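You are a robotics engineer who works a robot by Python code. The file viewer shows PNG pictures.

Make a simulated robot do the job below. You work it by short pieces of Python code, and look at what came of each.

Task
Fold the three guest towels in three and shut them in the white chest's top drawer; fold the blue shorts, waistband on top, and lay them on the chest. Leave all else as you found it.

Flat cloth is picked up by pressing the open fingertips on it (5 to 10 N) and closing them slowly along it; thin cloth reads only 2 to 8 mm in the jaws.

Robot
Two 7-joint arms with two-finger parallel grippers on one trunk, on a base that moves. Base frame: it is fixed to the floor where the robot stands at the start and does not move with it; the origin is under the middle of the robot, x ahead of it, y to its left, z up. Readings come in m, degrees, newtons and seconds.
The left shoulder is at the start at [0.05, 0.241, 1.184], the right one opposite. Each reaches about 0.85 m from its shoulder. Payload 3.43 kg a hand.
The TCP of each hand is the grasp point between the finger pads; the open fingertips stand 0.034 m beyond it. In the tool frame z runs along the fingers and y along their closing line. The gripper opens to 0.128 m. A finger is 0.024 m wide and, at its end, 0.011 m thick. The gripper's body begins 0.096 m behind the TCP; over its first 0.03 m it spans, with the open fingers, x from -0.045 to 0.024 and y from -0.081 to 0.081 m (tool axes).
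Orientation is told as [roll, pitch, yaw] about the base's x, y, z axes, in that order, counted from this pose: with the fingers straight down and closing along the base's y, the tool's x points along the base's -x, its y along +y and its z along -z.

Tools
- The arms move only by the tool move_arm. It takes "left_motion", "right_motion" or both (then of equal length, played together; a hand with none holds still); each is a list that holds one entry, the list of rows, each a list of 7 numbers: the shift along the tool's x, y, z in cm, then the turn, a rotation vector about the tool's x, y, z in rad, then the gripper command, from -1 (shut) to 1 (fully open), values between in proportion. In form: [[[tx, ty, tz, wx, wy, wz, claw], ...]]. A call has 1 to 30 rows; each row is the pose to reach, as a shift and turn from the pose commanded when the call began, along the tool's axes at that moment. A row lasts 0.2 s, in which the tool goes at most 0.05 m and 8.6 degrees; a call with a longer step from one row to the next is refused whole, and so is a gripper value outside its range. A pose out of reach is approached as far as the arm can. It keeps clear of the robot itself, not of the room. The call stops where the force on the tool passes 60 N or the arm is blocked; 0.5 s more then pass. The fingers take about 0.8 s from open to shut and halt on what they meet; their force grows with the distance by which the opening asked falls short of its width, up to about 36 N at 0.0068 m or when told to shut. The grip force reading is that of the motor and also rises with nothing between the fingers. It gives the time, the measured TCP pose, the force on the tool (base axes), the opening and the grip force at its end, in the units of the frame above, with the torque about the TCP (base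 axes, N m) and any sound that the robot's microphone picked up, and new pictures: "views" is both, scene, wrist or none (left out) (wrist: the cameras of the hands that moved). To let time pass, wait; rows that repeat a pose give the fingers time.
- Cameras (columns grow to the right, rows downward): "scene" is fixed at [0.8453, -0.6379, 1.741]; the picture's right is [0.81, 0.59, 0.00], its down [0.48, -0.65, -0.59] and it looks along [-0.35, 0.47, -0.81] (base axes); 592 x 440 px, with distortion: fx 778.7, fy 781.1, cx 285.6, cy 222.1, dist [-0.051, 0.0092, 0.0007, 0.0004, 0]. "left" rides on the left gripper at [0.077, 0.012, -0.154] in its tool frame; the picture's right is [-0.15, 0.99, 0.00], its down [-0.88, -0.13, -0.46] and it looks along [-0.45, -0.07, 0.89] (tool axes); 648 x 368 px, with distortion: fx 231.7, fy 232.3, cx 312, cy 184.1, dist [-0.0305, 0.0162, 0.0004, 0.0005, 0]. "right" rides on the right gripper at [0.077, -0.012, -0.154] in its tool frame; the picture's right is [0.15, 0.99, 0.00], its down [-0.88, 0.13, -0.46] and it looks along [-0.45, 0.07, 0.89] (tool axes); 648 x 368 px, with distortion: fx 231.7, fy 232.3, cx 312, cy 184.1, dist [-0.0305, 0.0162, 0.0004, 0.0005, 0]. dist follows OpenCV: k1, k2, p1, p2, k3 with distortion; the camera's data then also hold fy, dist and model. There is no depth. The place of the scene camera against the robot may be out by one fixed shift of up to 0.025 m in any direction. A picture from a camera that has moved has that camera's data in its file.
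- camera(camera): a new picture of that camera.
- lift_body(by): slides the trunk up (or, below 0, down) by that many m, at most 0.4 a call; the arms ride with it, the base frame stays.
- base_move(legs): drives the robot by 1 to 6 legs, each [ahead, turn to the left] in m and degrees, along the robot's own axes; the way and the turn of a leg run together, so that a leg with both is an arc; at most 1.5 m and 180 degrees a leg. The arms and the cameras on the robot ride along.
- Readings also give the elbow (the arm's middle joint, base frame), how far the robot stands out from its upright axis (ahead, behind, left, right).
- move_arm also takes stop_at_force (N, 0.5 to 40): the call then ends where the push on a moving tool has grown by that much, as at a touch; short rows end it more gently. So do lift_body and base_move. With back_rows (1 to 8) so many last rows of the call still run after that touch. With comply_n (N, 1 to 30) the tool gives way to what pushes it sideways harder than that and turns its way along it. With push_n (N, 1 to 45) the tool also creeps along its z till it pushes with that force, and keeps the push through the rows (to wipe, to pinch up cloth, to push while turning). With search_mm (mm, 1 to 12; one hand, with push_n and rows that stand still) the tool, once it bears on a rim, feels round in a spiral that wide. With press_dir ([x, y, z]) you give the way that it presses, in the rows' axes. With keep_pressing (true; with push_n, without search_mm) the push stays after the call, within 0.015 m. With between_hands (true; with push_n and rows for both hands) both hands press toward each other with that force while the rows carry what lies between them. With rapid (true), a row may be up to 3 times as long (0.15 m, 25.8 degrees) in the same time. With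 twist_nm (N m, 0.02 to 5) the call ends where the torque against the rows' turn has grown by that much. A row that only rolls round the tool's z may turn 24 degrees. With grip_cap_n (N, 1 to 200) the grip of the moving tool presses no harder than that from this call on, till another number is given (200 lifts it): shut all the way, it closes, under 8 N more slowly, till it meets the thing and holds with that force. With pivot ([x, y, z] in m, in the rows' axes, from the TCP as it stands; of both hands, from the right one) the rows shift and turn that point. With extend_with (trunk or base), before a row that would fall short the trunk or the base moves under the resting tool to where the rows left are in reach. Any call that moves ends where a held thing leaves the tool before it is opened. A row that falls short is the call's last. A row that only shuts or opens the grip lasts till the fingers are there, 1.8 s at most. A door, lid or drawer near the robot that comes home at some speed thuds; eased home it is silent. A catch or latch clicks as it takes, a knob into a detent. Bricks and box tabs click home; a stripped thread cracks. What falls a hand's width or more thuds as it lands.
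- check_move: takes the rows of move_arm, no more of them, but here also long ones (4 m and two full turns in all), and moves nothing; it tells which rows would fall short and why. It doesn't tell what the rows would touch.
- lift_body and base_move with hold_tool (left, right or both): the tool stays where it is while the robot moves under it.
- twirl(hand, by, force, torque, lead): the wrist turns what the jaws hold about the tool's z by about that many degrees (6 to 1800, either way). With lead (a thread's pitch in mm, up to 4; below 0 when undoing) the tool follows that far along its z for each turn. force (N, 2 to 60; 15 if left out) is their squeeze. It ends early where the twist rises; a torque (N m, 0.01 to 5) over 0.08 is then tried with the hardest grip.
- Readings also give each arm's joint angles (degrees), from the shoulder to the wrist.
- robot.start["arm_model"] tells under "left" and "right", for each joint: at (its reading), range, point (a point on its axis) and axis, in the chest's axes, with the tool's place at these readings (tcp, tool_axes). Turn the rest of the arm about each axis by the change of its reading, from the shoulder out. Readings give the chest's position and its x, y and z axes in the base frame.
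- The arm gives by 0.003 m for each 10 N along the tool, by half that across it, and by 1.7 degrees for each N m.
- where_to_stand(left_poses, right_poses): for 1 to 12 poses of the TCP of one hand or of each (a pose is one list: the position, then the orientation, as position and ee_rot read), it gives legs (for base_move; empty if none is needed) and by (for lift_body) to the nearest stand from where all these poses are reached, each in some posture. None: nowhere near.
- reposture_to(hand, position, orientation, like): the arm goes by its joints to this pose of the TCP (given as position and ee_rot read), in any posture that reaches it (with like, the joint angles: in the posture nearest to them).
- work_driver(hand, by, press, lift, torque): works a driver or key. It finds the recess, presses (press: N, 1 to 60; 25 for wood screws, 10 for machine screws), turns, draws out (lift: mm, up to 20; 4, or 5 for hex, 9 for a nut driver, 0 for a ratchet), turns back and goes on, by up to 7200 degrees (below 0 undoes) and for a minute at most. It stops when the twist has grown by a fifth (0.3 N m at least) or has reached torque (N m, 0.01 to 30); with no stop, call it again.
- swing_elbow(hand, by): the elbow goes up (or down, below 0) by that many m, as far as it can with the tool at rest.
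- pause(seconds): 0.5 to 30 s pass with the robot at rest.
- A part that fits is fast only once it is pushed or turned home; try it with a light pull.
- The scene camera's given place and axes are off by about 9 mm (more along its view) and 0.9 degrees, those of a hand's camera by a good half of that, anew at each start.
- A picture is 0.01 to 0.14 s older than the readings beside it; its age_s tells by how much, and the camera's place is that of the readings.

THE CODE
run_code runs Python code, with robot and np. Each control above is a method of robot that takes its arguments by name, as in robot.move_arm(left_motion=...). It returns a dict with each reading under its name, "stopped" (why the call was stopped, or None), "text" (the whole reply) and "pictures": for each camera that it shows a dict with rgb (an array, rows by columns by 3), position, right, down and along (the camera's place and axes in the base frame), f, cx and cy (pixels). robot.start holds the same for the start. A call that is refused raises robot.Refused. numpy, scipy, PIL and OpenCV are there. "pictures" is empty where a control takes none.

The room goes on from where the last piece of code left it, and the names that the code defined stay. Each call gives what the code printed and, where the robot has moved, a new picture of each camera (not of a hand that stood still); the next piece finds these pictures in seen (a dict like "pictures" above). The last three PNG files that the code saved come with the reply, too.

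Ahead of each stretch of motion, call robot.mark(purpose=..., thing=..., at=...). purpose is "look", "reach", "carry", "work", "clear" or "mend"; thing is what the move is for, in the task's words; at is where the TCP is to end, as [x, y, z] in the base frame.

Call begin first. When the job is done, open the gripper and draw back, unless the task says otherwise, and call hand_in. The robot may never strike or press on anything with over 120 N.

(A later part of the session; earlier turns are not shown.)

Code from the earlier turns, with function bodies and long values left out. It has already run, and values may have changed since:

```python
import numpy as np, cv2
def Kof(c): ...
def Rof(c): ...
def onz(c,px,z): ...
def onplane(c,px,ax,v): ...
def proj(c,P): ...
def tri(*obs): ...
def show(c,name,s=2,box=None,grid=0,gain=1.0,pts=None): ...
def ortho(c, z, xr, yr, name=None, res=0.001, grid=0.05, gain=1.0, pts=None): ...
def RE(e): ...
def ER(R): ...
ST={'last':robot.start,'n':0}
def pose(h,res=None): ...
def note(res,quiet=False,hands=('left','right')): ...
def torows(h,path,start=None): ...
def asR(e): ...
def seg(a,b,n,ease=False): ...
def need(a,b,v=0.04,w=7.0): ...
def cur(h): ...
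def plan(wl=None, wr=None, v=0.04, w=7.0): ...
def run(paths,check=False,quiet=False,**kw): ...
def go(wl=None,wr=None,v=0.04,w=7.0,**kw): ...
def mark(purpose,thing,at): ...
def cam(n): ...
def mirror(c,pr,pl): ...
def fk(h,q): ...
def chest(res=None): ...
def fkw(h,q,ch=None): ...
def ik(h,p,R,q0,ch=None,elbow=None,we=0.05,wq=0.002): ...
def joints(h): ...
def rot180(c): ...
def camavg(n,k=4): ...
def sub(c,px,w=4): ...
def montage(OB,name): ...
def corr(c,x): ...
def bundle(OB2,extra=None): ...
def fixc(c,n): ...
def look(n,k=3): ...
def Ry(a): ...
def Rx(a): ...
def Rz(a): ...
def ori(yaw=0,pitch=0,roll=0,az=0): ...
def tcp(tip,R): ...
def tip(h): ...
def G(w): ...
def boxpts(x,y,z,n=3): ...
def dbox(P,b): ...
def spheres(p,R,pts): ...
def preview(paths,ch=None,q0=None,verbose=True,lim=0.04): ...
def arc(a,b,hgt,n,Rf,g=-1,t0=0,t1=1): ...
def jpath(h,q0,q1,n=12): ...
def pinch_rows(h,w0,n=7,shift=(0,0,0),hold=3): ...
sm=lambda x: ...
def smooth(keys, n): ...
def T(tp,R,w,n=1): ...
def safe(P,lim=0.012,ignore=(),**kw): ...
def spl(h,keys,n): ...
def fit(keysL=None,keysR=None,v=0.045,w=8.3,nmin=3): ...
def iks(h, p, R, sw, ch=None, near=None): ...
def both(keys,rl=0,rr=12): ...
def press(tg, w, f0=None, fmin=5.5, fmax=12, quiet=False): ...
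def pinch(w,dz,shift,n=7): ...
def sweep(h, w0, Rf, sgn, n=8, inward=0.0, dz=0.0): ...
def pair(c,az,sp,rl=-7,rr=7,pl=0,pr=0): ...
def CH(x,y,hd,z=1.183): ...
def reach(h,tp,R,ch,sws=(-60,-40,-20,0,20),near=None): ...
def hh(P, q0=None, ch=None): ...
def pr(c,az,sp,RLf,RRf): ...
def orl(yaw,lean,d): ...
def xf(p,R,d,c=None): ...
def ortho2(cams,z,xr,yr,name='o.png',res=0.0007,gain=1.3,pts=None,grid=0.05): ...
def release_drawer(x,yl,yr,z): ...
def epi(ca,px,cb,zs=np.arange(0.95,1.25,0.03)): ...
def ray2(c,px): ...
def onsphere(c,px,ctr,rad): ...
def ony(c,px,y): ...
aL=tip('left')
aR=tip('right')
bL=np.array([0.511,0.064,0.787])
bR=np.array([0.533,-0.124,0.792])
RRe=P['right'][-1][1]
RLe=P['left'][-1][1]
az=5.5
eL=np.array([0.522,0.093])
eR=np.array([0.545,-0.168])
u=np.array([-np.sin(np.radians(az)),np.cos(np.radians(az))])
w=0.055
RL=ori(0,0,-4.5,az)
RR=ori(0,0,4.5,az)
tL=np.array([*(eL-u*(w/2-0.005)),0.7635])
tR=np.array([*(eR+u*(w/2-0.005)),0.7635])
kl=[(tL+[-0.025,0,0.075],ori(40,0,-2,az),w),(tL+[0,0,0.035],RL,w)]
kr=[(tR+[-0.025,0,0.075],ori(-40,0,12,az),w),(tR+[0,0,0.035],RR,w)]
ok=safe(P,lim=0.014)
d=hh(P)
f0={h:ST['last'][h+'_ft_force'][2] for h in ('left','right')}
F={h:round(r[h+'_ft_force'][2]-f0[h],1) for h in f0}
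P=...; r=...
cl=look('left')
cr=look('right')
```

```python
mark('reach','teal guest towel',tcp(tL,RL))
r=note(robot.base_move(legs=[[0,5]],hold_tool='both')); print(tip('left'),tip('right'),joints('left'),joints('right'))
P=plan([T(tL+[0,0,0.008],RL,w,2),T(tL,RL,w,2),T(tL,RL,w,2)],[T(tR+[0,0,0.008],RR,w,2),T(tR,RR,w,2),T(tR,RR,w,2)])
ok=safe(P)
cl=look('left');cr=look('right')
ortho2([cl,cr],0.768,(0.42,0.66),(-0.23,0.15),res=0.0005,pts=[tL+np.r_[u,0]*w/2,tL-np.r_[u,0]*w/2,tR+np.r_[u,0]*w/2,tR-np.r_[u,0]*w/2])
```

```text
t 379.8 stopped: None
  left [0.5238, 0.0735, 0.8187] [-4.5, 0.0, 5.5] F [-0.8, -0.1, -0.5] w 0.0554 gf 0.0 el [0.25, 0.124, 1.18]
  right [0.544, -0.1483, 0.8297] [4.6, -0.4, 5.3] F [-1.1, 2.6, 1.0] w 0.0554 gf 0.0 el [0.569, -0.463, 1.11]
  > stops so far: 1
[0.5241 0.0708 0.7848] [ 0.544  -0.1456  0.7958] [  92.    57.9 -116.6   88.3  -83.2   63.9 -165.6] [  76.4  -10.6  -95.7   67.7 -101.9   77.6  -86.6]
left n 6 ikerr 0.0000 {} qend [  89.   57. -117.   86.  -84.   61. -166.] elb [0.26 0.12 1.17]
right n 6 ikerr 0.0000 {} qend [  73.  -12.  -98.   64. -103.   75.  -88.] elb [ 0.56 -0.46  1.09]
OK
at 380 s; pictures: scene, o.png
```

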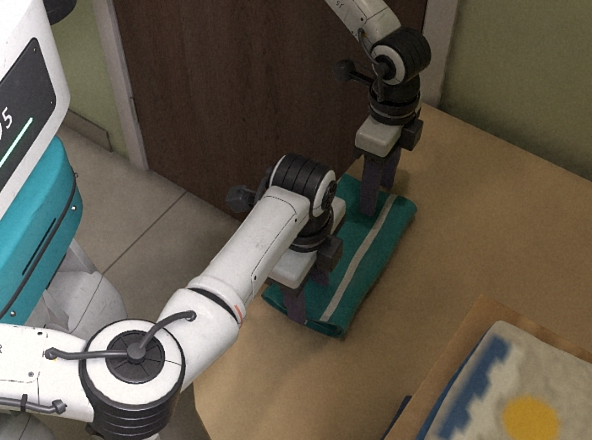

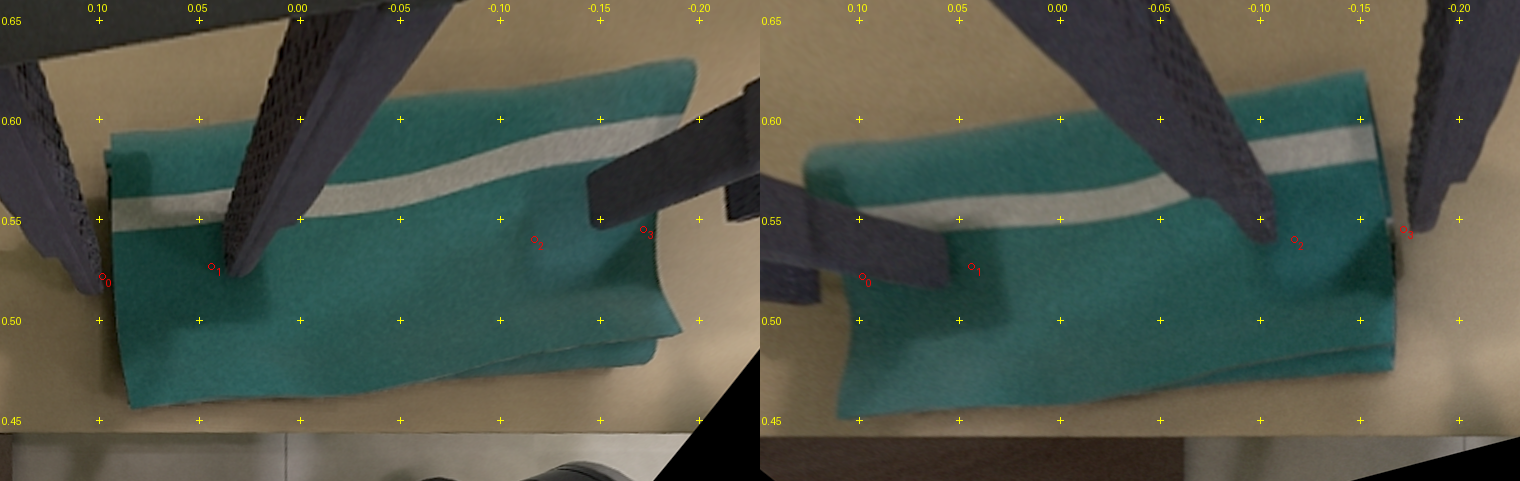

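```python
f0={h:ST['last'][h+'_ft_force'][2] for h in ('left','right')}
r=run(P)
F={h:round(r[h+'_ft_force'][2]-f0[h],1) for h in f0}; print(F,tip('left'),tip('right'))
if all(4.0<f<17 for f in F.values()):
    P={'left':sweep('left',w,lambda a,t:ori(0,0,-(4.5+5.5*t),az+1.5*t),-1),'right':sweep('right',w,lambda a,t:ori(0,0,4.5+5.5*t,az),1)}
    if safe(P):
        mark('work','teal guest towel',tcp(tL-np.r_[u,0]*0.022,RL))
        r=run(P); print(tip('left'),tip('right'))
cl=look('left');cr=look('right')
show(cl,'l.png',s=2,gain=1.4);show(cr,'r.png',s=2,gain=1.4)
```

```text
t 381.1 stopped: None
  left [0.5244, 0.0743, 0.8004] [-4.7, -0.2, 5.5] F [-0.6, 0.8, 5.4] w 0.055 gf 0.0 el [0.256, 0.122, 1.171]
  right [0.5429, -0.1472, 0.8005] [4.6, 0.0, 5.3] F [-0.9, -0.1, 8.3] w 0.055 gf 0.1 el [0.562, -0.46, 1.095]
  > left joints allow a turn about the tool's z of: [0.0, -340.0]
  > right joints allow a turn about the tool's z of: [270.0, -80.0]
  > stops so far: 1
{'left': 5.9, 'right': 7.3} [0.5248 0.0715 0.7665] [ 0.5426 -0.1445  0.7666]
left n 12 ikerr 0.0000 {} qend [  88.   57. -115.   86.  -78.   61. -168.] elb [0.25 0.12 1.17]
right n 12 ikerr 0.0000 {} qend [  73.  -11.  -97.   65. -105.   70.  -88.] elb [ 0.56 -0.46  1.09]
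OK
t 383.6 stopped: None
  left [0.5272, 0.0581, 0.8046] [-9.4, -0.4, 7.0] F [0.4, 4.0, 10.8] w 0.0097 gf 34.2 el [0.253, 0.123, 1.168]
  right [0.5416, -0.1318, 0.8029] [9.6, -0.3, 5.6] F [-0.6, -6.3, 12.5] w 0.0094 gf 34.5 el [0.564, -0.465, 1.092]
  > left joints allow a turn about the tool's z of: [0.0, -340.0]
  > right joints allow a turn about the tool's z of: [270.0, -80.0]
  > stops so far: 1
[0.5281 0.0526 0.7711] [ 0.5412 -0.1261  0.7694]
at 384 s; pictures: scene, right, left, l.png, r.png
```

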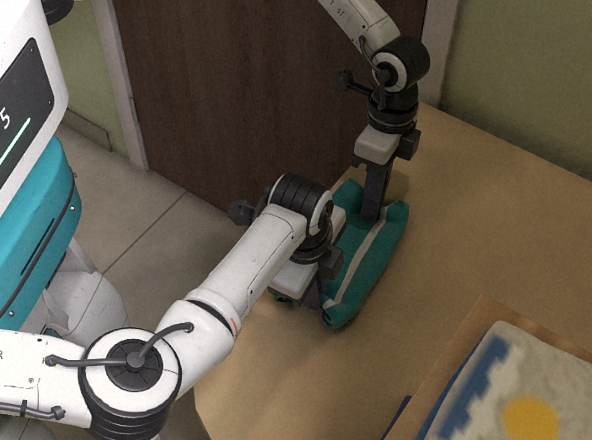

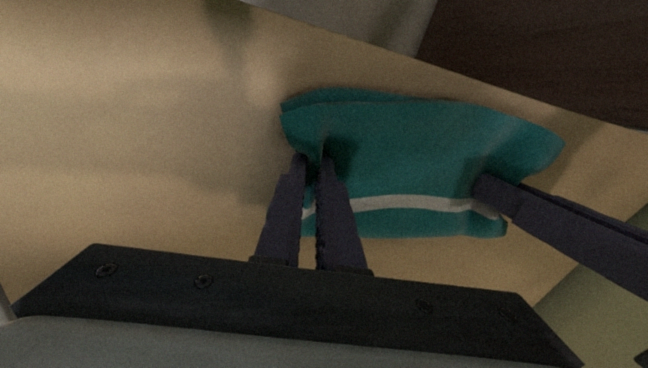

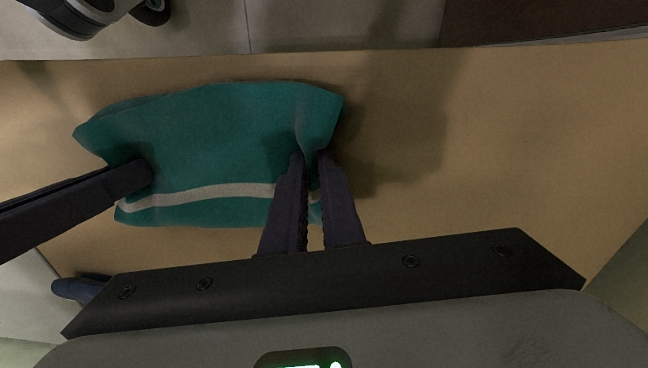

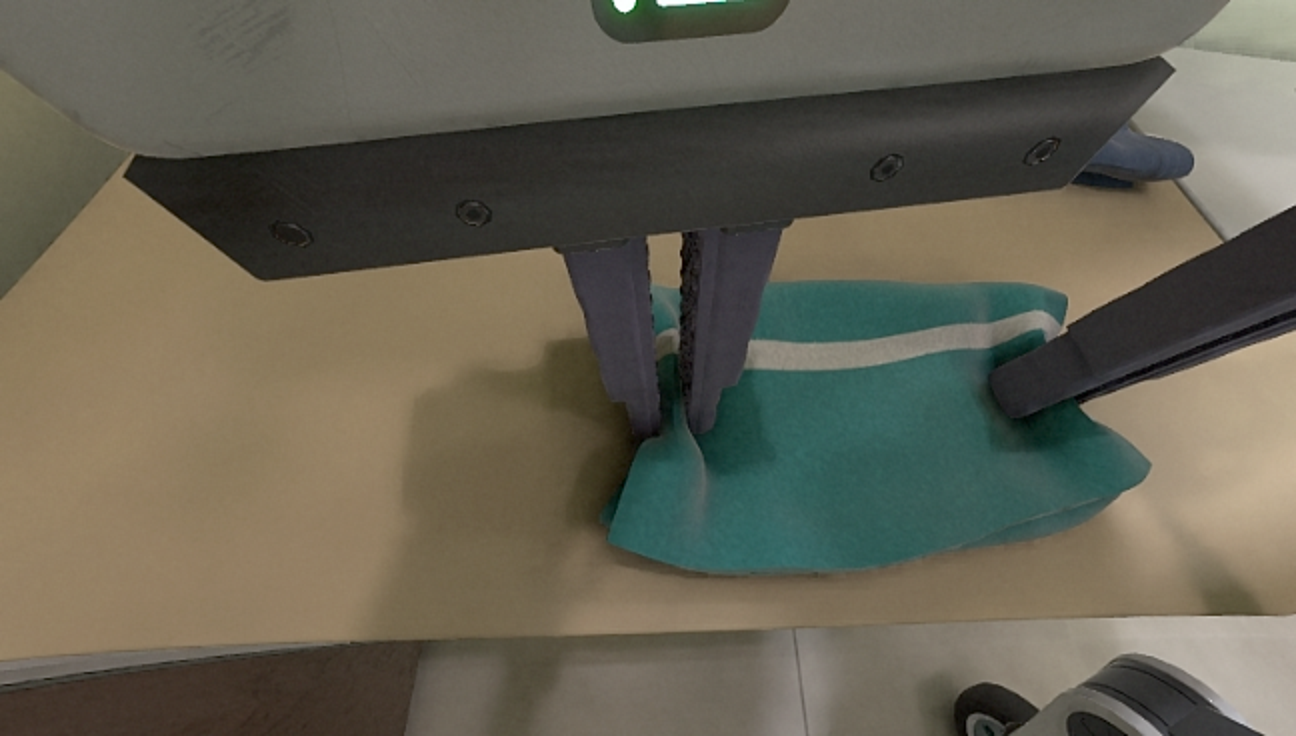

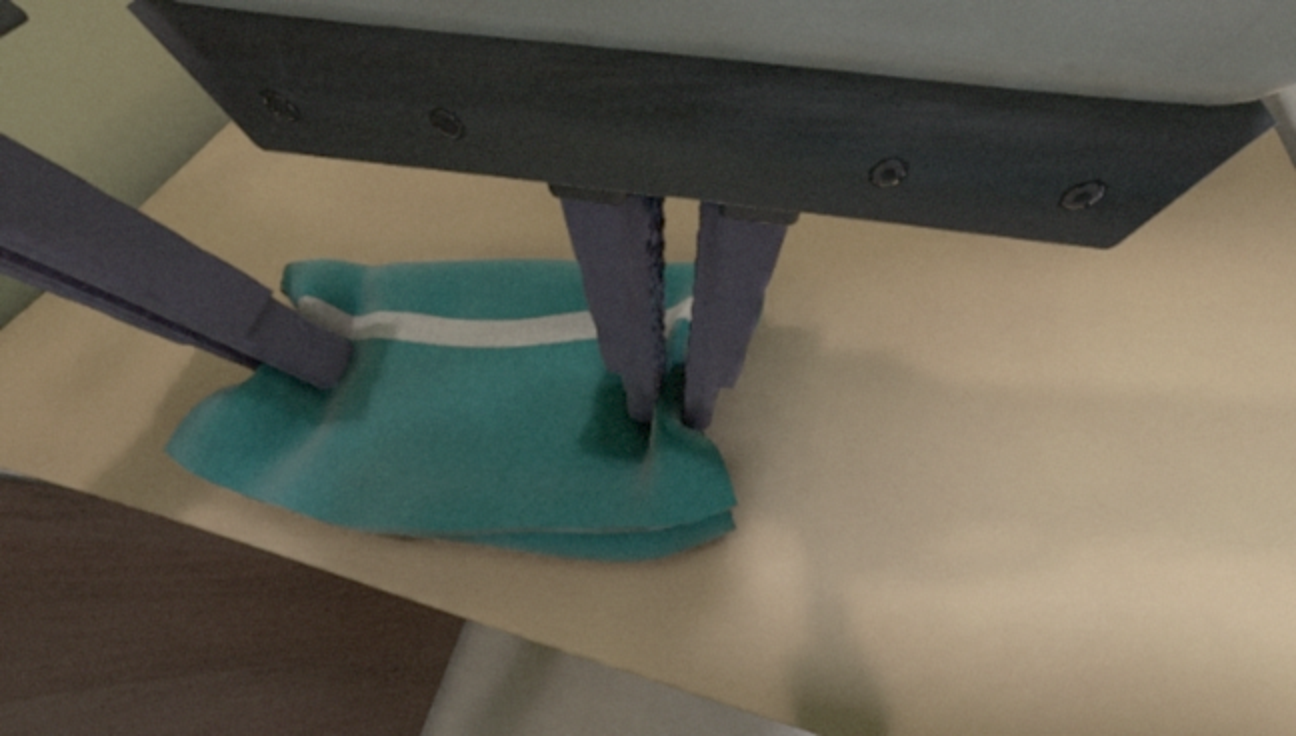

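```python
sp=0.178
ks=[pair((0.536,-0.045,0.80),7,sp,-9,9),pair((0.543,-0.125,0.865),12,sp,-7,7),pair((0.575,-0.36,0.875),24,sp,-7,7)]
P=fit([k[0] for k in ks],[k[1] for k in ks],v=0.035)
ok=safe(P,lim=0.014); d=hh(P)
if ok:
    mark('carry','teal guest towel',P['left'][-1][0])
    r=run(P)
    cs=look('scene',1); cl=look('left',1);cr=look('right',1)
    show(cl,'l.png',s=2,gain=1.2);show(cr,'r.png',s=2,gain=1.2)
    print(joints('left'),joints('right'),np.degrees(np.arctan2(chest()[1][1,0],chest()[1][0,0])))
```

```text
left n 13 ikerr 0.0000 {} qend [  99.   22. -108.  112.  -87.   67.  -87.] elb [0.4  0.01 1.23]
right n 13 ikerr 0.0000 {} qend [  83.   49.  -90.  118.  -93.   81. -117.] elb [ 0.59 -0.77  1.16]
OK
hand-hand (0.044, 'body', 'body', 5)
t 386.8 stopped: None
  left [0.5364, -0.2766, 0.9053] [-7.2, 0.6, 23.8] F [0.2, 0.8, -1.5] w 0.0094 gf 32.6 el [0.406, 0.013, 1.224]
  right [0.6138, -0.4423, 0.9024] [7.5, 0.4, 24.0] F [-1.6, 2.2, 0.8] w 0.0082 gf 30.1 el [0.594, -0.768, 1.154]
  > left joints allow a turn about the tool's z of: [80.0, -260.0]
  > right joints allow a turn about the tool's z of: [290.0, -50.0]
  > stops so far: 1
[  99.3   21.9 -108.   111.8  -87.    66.2  -86.9] [  82.5   48.8  -90.2  117.1  -93.3   80.6 -117. ] 18.831735184768807
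at 387 s; pictures: scene, right, left, l.png, r.png
```

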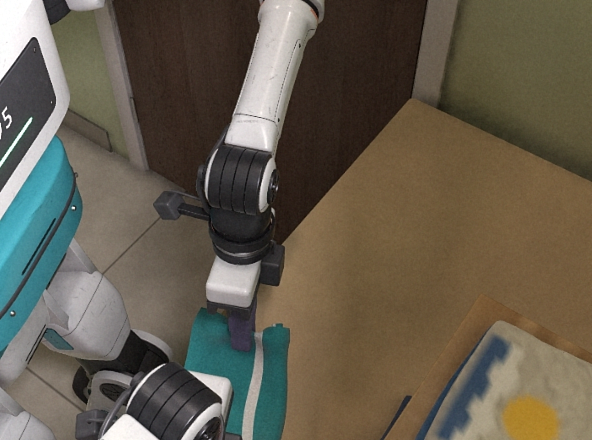

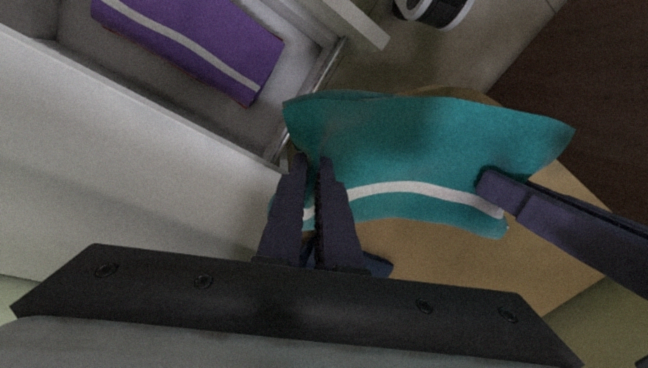

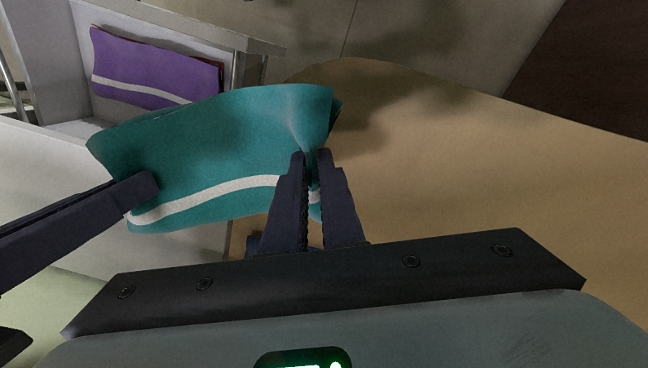

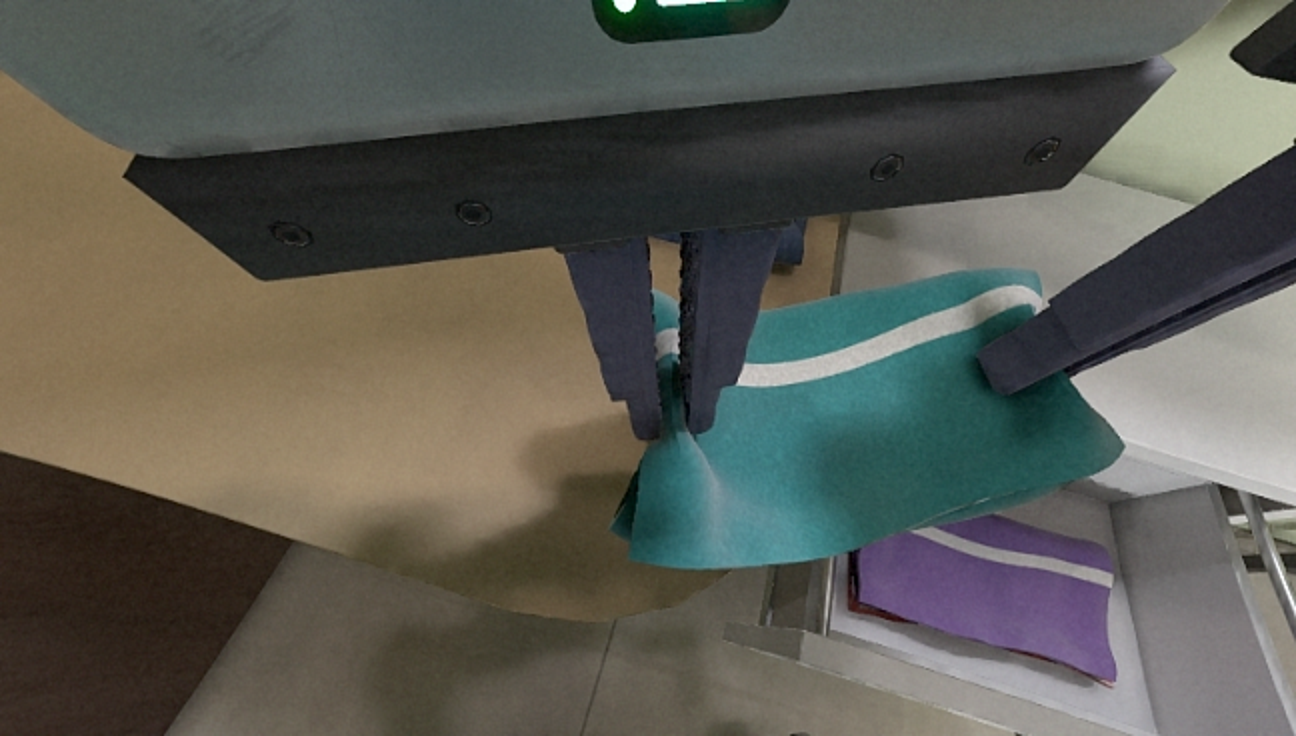

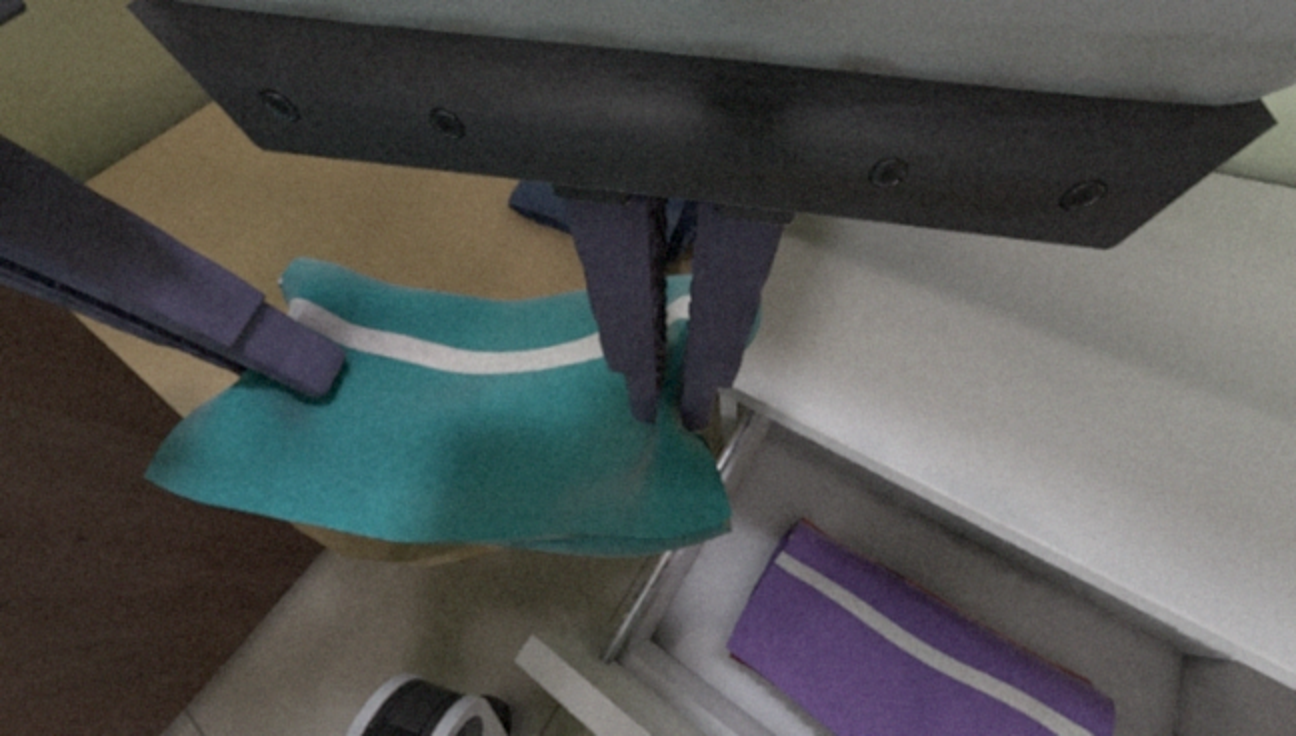

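```python
d=-28
mark('carry','teal guest towel',xf(*pose('left'),d)[0])
r=note(robot.base_move(legs=[[0,d]])); print(tip('left'),tip('right'),chest()[0],np.degrees(np.arctan2(chest()[1][1,0],chest()[1][0,0])))
ks=[pair((0.578,-0.628,0.82),-1,sp,-6,6),pair((0.585,-0.640,0.71),0,sp,-5,5),pair((0.590,-0.641,0.619),0,sp,-5,5)]
P=fit([k[0] for k in ks],[k[1] for k in ks],v=0.032)
ok=safe(P,lim=0.012); dd=hh(P)
if ok and not r['stopped']:
    mark('carry','teal guest towel',P['left'][-1][0])
    r=run(P)
cl=look('left');cr=look('right')
show(cl,'l.png',s=2,gain=1.2);show(cr,'r.png',s=2,gain=1.2)
```

```text
t 389.1 stopped: None
  left [0.5629, -0.4548, 0.9049] [-7.2, 0.7, -3.9] F [-0.7, -0.6, -1.7] w 0.0094 gf 32.9 el [0.584, -0.137, 1.224]
  right [0.5527, -0.6378, 0.9019] [7.5, 0.3, -3.9] F [-1.1, 1.2, 1.3] w 0.0078 gf 29.1 el [0.382, -0.916, 1.154]
  > stops so far: 1
[ 0.5622 -0.459   0.8712] [ 0.5528 -0.6334  0.8682] [ 0.1922 -0.4182  1.1827] -9.183512829580883
left n 13 ikerr 0.0000 {'chest': (0.022, 'body', 12)} qend [  68.   -6. -120.   61.  -97.   51.  -96.] elb [ 0.55 -0.28  1.06]
right n 13 ikerr 0.0000 {'chest': (0.022, 'body', 12)} qend [  59.   42. -100.   80. -105.   54. -146.] elb [ 0.38 -0.89  1.06]
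OK
hand-hand (0.037, 'body', 'body', 8)
t 392.2 stopped: None
  left [0.5893, -0.5493, 0.6529] [-5.1, 0.2, -0.3] F [-0.1, 0.1, -1.6] w 0.0094 gf 32.9 el [0.547, -0.282, 1.056]
  right [0.5896, -0.7334, 0.6531] [5.0, 0.2, -0.3] F [-0.8, 1.6, 2.2] w 0.0078 gf 29.4 el [0.378, -0.886, 1.055]
  > left joints allow a turn about the tool's z of: [70.0, -270.0]
  > right joints allow a turn about the tool's z of: [330.0, -20.0]
  > stops so far: 1
at 393 s; pictures: scene, right, left, l.png, r.png
```

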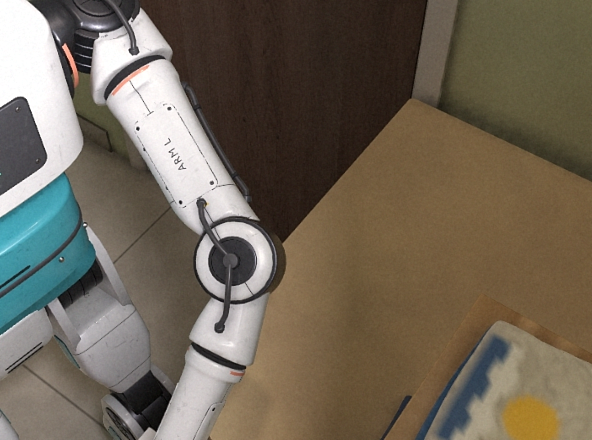

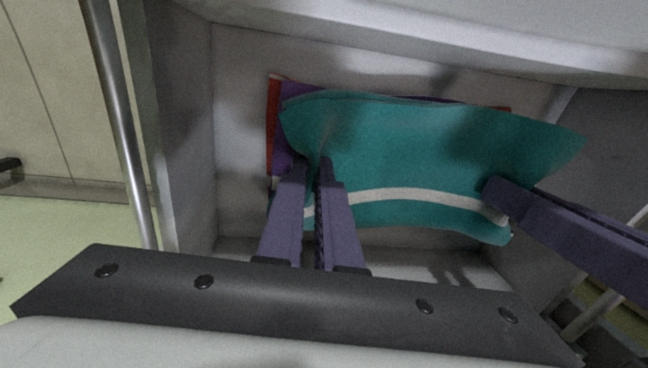

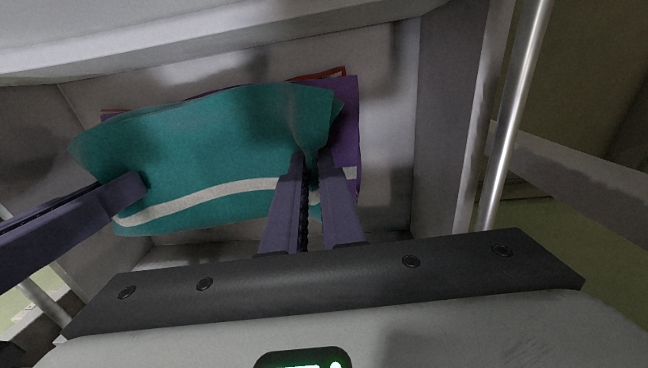

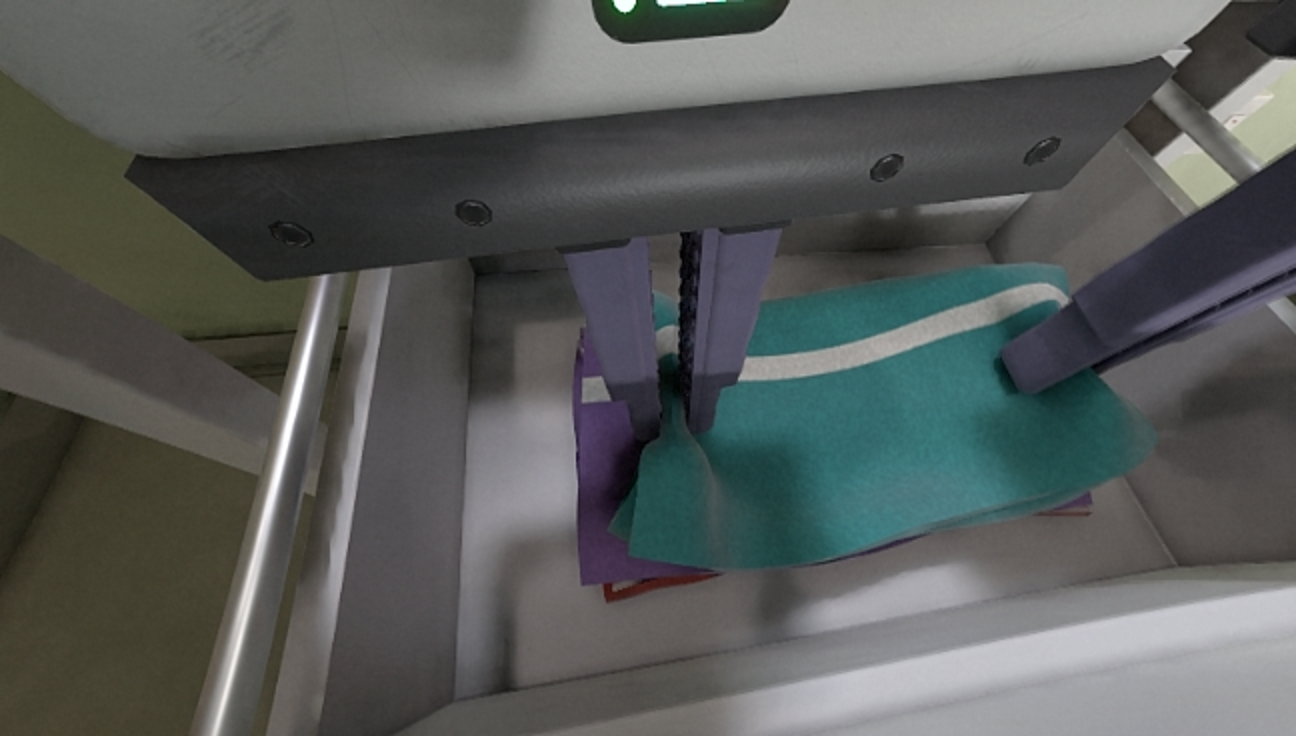

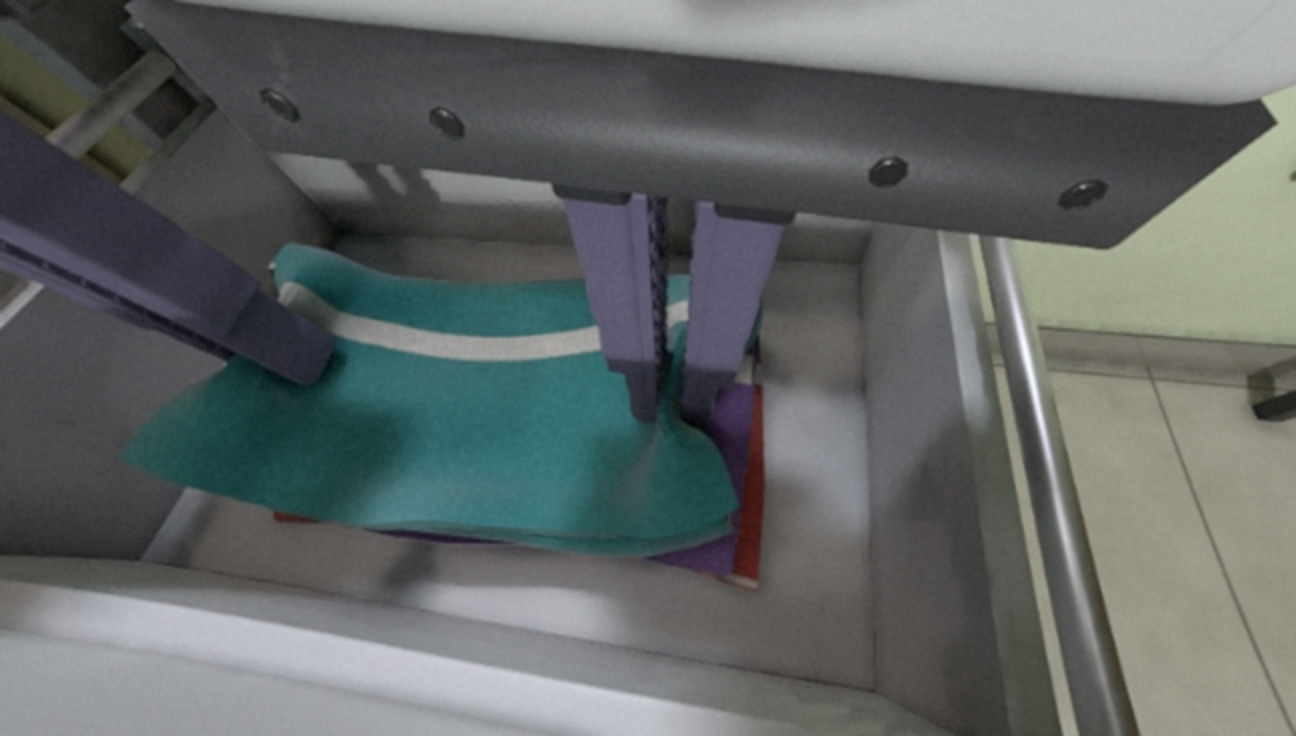

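```python
P=release_drawer(0.590,-0.552,-0.730,0.617)
if safe(P,lim=0.012):
    mark('clear','teal guest towel',P['left'][-1][0])
    r=run(P)
    cl=look('left');cr=look('right'); DRAWER_PICS=(cl,cr)
    show(cl,'l.png',s=2,gain=1.2);show(cr,'r.png',s=2,gain=1.2)
    ortho2([cl,cr],0.615,(0.45,0.75),(-0.87,-0.42),res=0.0007)
```

```text
left n 10 ikerr 0.0000 {'table': (0.043, 'body', 7), 'chest': (0.022, 'body', 0)} qend [  76.   -0. -120.   75.  -98.   58.  -89.] elb [ 0.57 -0.25  1.1 ]
right n 10 ikerr 0.0000 {'chest': (0.022, 'body', 3)} qend [  65.   48. -100.   87. -107.   61. -145.] elb [ 0.36 -0.91  1.09]
OK
t 397.1 stopped: None
  left [0.5882, -0.5072, 0.7016] [0.1, -0.3, 0.3] F [0.6, -0.4, -0.8] w 0.0347 gf 0.0 el [0.572, -0.256, 1.101]
  right [0.5882, -0.7754, 0.7011] [-0.1, -0.2, 0.2] F [-0.6, 1.3, 0.4] w 0.0347 gf 0.0 el [0.364, -0.911, 1.085]
  > left joints allow a turn about the tool's z of: [80.0, -290.0]
  > right joints allow a turn about the tool's z of: [350.0, -30.0]
  > stops so far: 1
at 397 s; pictures: scene, right, left, l.png, r.png, o.png
```

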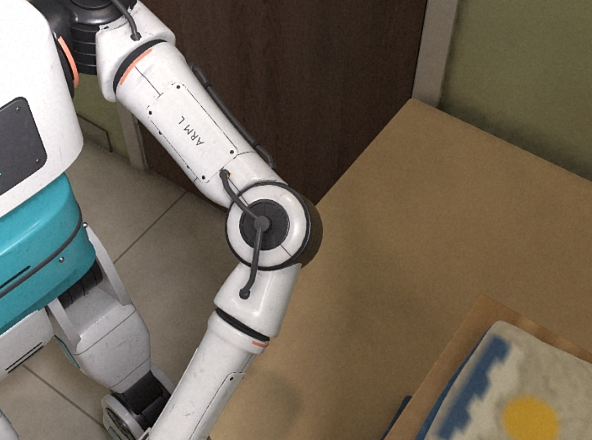

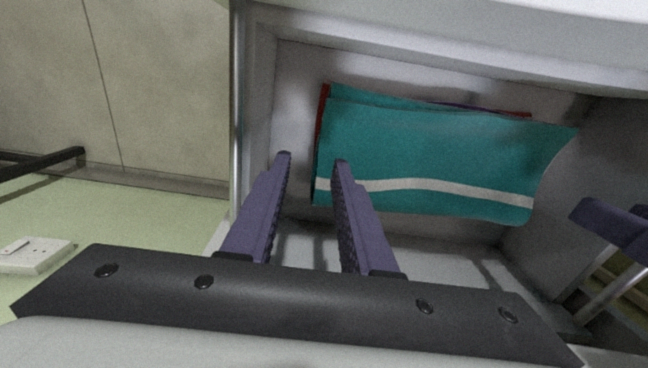

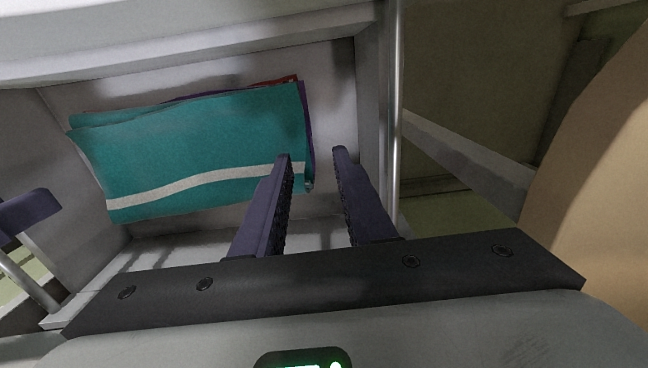

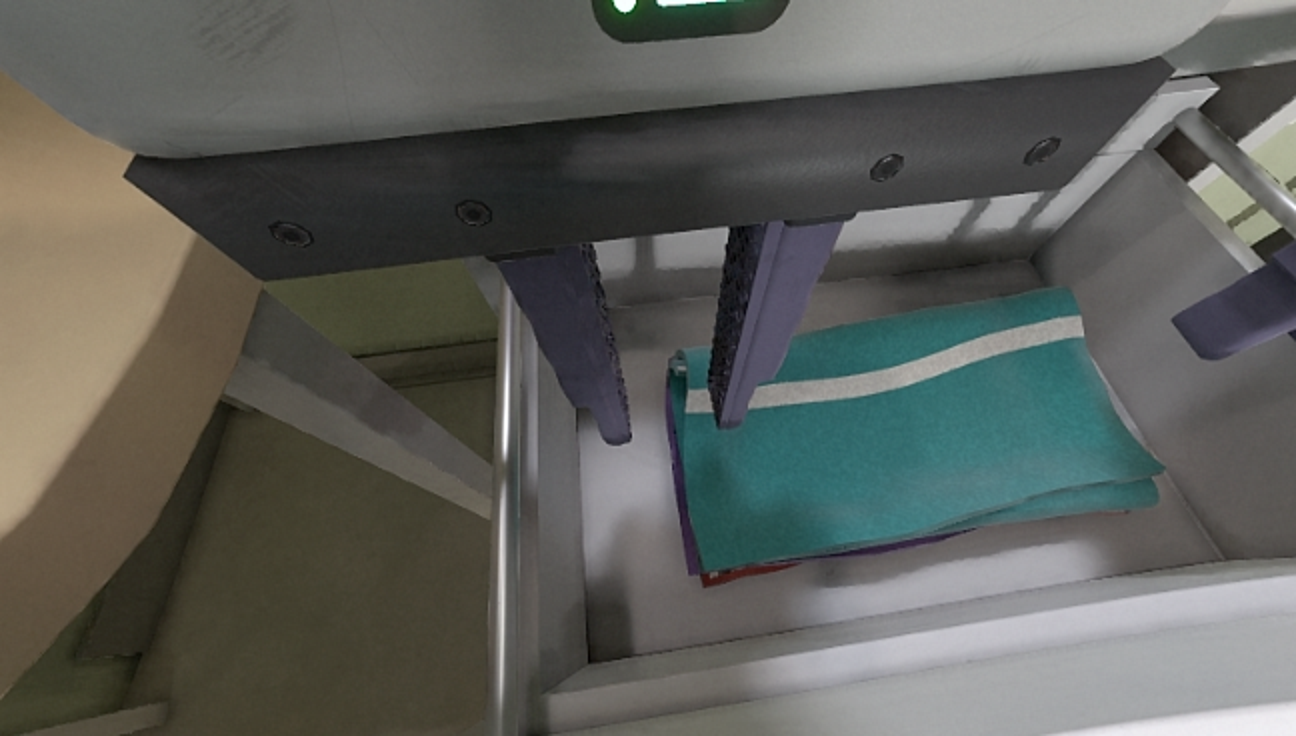

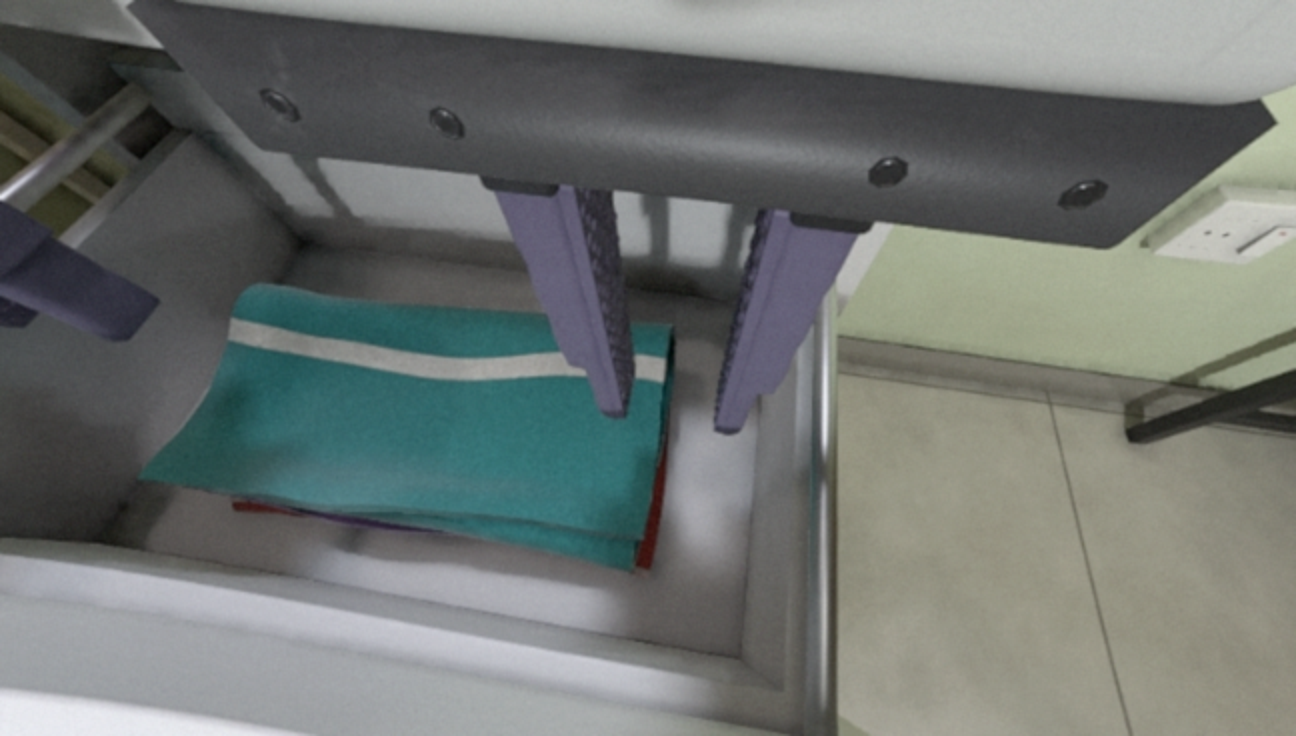

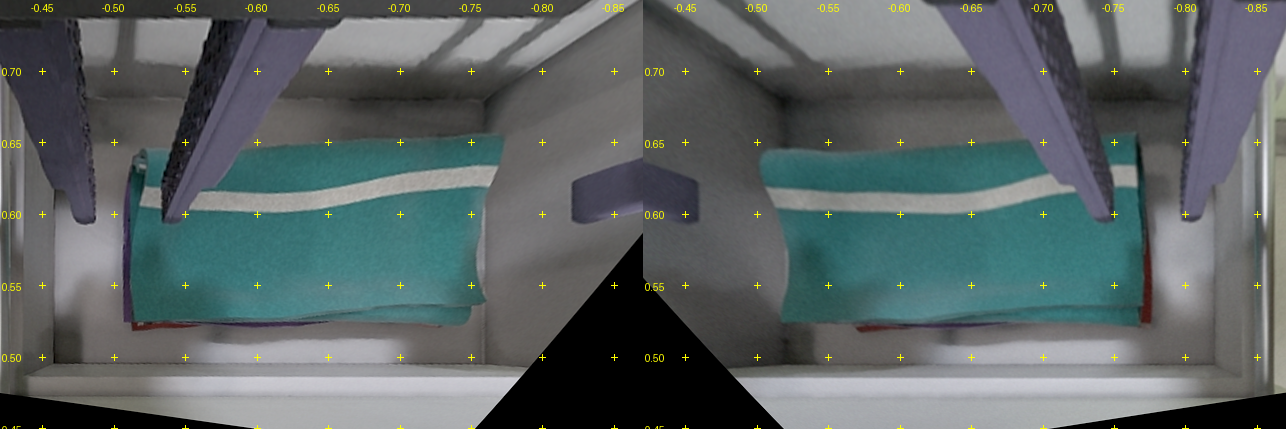

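```python
Rp=ori(0,-38)
kl=[((0.588,-0.503,0.75),ori(0),0.04),((0.595,-0.47,0.83),ori(0,-5,0,-5),0.044),((0.63,-0.33,0.885),ori(0,-18,0,-15),0.044),((0.69,-0.17,0.895),ori(0,-28,0,-25),0.044)]
kr=[((0.585,-0.772,0.745),ori(0,-2),0.03),((0.55,-0.765,0.785),ori(0,-10),0.01),((0.46,-0.745,0.785),ori(0,-22),0),((0.425,-0.73,0.745),ori(0,-30),0),((0.428,-0.72,0.675),Rp,0)]
P=fit(kl,kr,v=0.036)
ok=safe(P,lim=0.012); d=hh(P)
PP={'right':P['right']+seg(P['right'][-1],T((0.678,-0.72,0.675),Rp,0)[:3],10)}
ok2=safe(PP,lim=0.012,ignore=('dfront','dleft','dright'))
for i in range(0,len(P['right']),2): print((P['right'][i][0]+0.034*P['right'][i][1][:,2]).round(3))
if ok and ok2:
    mark('reach',"white chest's top drawer",P['right'][-1][0])
    r=run(P)
    cl=look('left');cr=look('right'); SH_L=cl
    show(cl,'l.png',s=2,gain=1.4);show(cr,'r.png',s=2,gain=1.2)
```

```text
left n 17 ikerr 0.0000 {} qend [ 118.   83. -130.  127. -111.   54. -146.] elb [0.38 0.1  1.2 ]
right n 17 ikerr 0.0277 {} qend [ -50.   30.    0.  127. -162.   36. -170.] elb [-0.01 -0.79  1.  ]
right hand would fall short: row 11, 12, 13, 15, 16, 17 (row 11: joint 4 at its end (1 is at the shoulder); short by 0.01 m and 1.0 degrees; another posture of the arm reaches the last pose; with extend_with the robot looks for a place from which the rows are in reach)
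NOT OK
hand-hand (0.104, 'body', 'body', 0)
right n 27 ikerr 0.0277 {} qend [  23.   44.  -56.   97. -162.   48. -133.] elb [ 0.27 -0.88  0.97]
right hand would fall short: row 11, 12, 13, 15, 16, 17, 18, 19, 20, 21, 22, 23, 24, 25, 26, 27 (row 11: joint 4 at its end (1 is at the shoulder); short by 0.01 m and 1.0 degrees; another posture of the arm reaches the last pose; with extend_with the robot looks for a place from which the rows are in reach)
NOT OK
[ 0.588 -0.775  0.687]
[ 0.586 -0.773  0.73 ]
[ 0.574 -0.769  0.769]
[ 0.537 -0.762  0.785]
[ 0.488 -0.752  0.785]
[ 0.447 -0.741  0.78 ]
[ 0.425 -0.73   0.743]
[ 0.426 -0.723  0.707]
[ 0.428 -0.72   0.675]
at 397 s; pictures: scene
```

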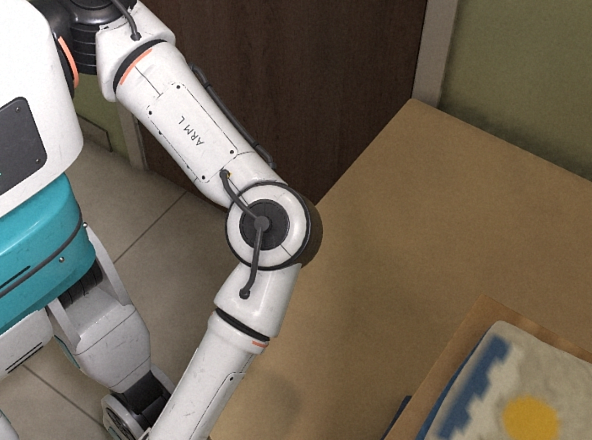

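```python
Rp0=ori(0,-13,6); Rp1=ori(0,-36,3)
kl=[((0.588,-0.503,0.75),ori(0),0.04),((0.595,-0.47,0.83),ori(0,-3,0,-4),0.044),((0.63,-0.33,0.88),ori(0,-10,0,-12),0.044),((0.69,-0.17,0.89),ori(0,-20,0,-22),0.044)]
kr=[((0.585,-0.772,0.74),ori(0,-2),0.03),((0.55,-0.765,0.775),ori(0,-4,3),0.01),((0.465,-0.755,0.775),ori(0,-7,6),0),((0.432,-0.745,0.74),ori(0,-10,6),0),((0.432,-0.74,0.685),Rp0,0)]
P=fit(kl,kr,v=0.036)
ok=safe(P,lim=0.012); d=hh(P)
push=seg(P['right'][-1],T((0.66,-0.74,0.68),Rp1,0)[:3],12)
ok2=safe({'right':P['right']+push},lim=0.012,ignore=('dfront','dleft','dright'))
print([(p+0.034*R[:,2]).round(3).tolist() for p,R,g in P['right']])
if ok and ok2:
    mark('reach',"white chest's top drawer",P['right'][-1][0])
    r=run(P)
    cl=look('left');cr=look('right'); SH_L=cl
    show(cl,'l.png',s=2,gain=1.4);show(cr,'r.png',s=2,gain=1.2)
```

```text
left n 18 ikerr 0.0000 {} qend [ 113.   76. -124.  122. -103.   61. -144.] elb [0.42 0.09 1.21]
right n 18 ikerr 0.0000 {} qend [  53.   75. -107.  127. -146.   46. -115.] elb [ 0.23 -0.97  1.12]
OK
hand-hand (0.104, 'body', 'body', 0)
right n 30 ikerr 0.0000 {} qend [  51.   54.  -94.  100. -162.   39. -106.] elb [ 0.31 -0.93  1.06]
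OK
[[0.588, -0.775, 0.682], [0.588, -0.775, 0.697], [0.587, -0.774, 0.714], [0.586, -0.773, 0.73], [0.583, -0.771, 0.746], [0.572, -0.769, 0.763], [0.555, -0.766, 0.774], [0.537, -0.763, 0.775], [0.516, -0.761, 0.775], [0.493, -0.759, 0.775], [0.472, -0.756, 0.775], [0.456, -0.753, 0.772], [0.44, -0.749, 0.758], [0.432, -0.745, 0.741], [0.432, -0.743, 0.727], [0.432, -0.742, 0.712], [0.432, -0.741, 0.698], [0.432, -0.74, 0.685]]
t 401.1 stopped: None
  left [0.6804, -0.1654, 0.9209] [-0.1, -19.7, -21.9] F [-0.1, -0.4, 0.9] w 0.0441 gf 0.1 el [0.418, 0.089, 1.208]
  right [0.4242, -0.7433, 0.7175] [6.2, -12.8, -1.5] F [-0.9, 1.8, 1.7] w 0.0 gf 27.9 el [0.23, -0.967, 1.121]
  > left joints allow a turn about the tool's z of: [30.0, -310.0]
  > right joints allow a turn about the tool's z of: [300.0, -60.0]
  > stops so far: 1
at 401 s; pictures: scene, right, left, l.png, r.png
```

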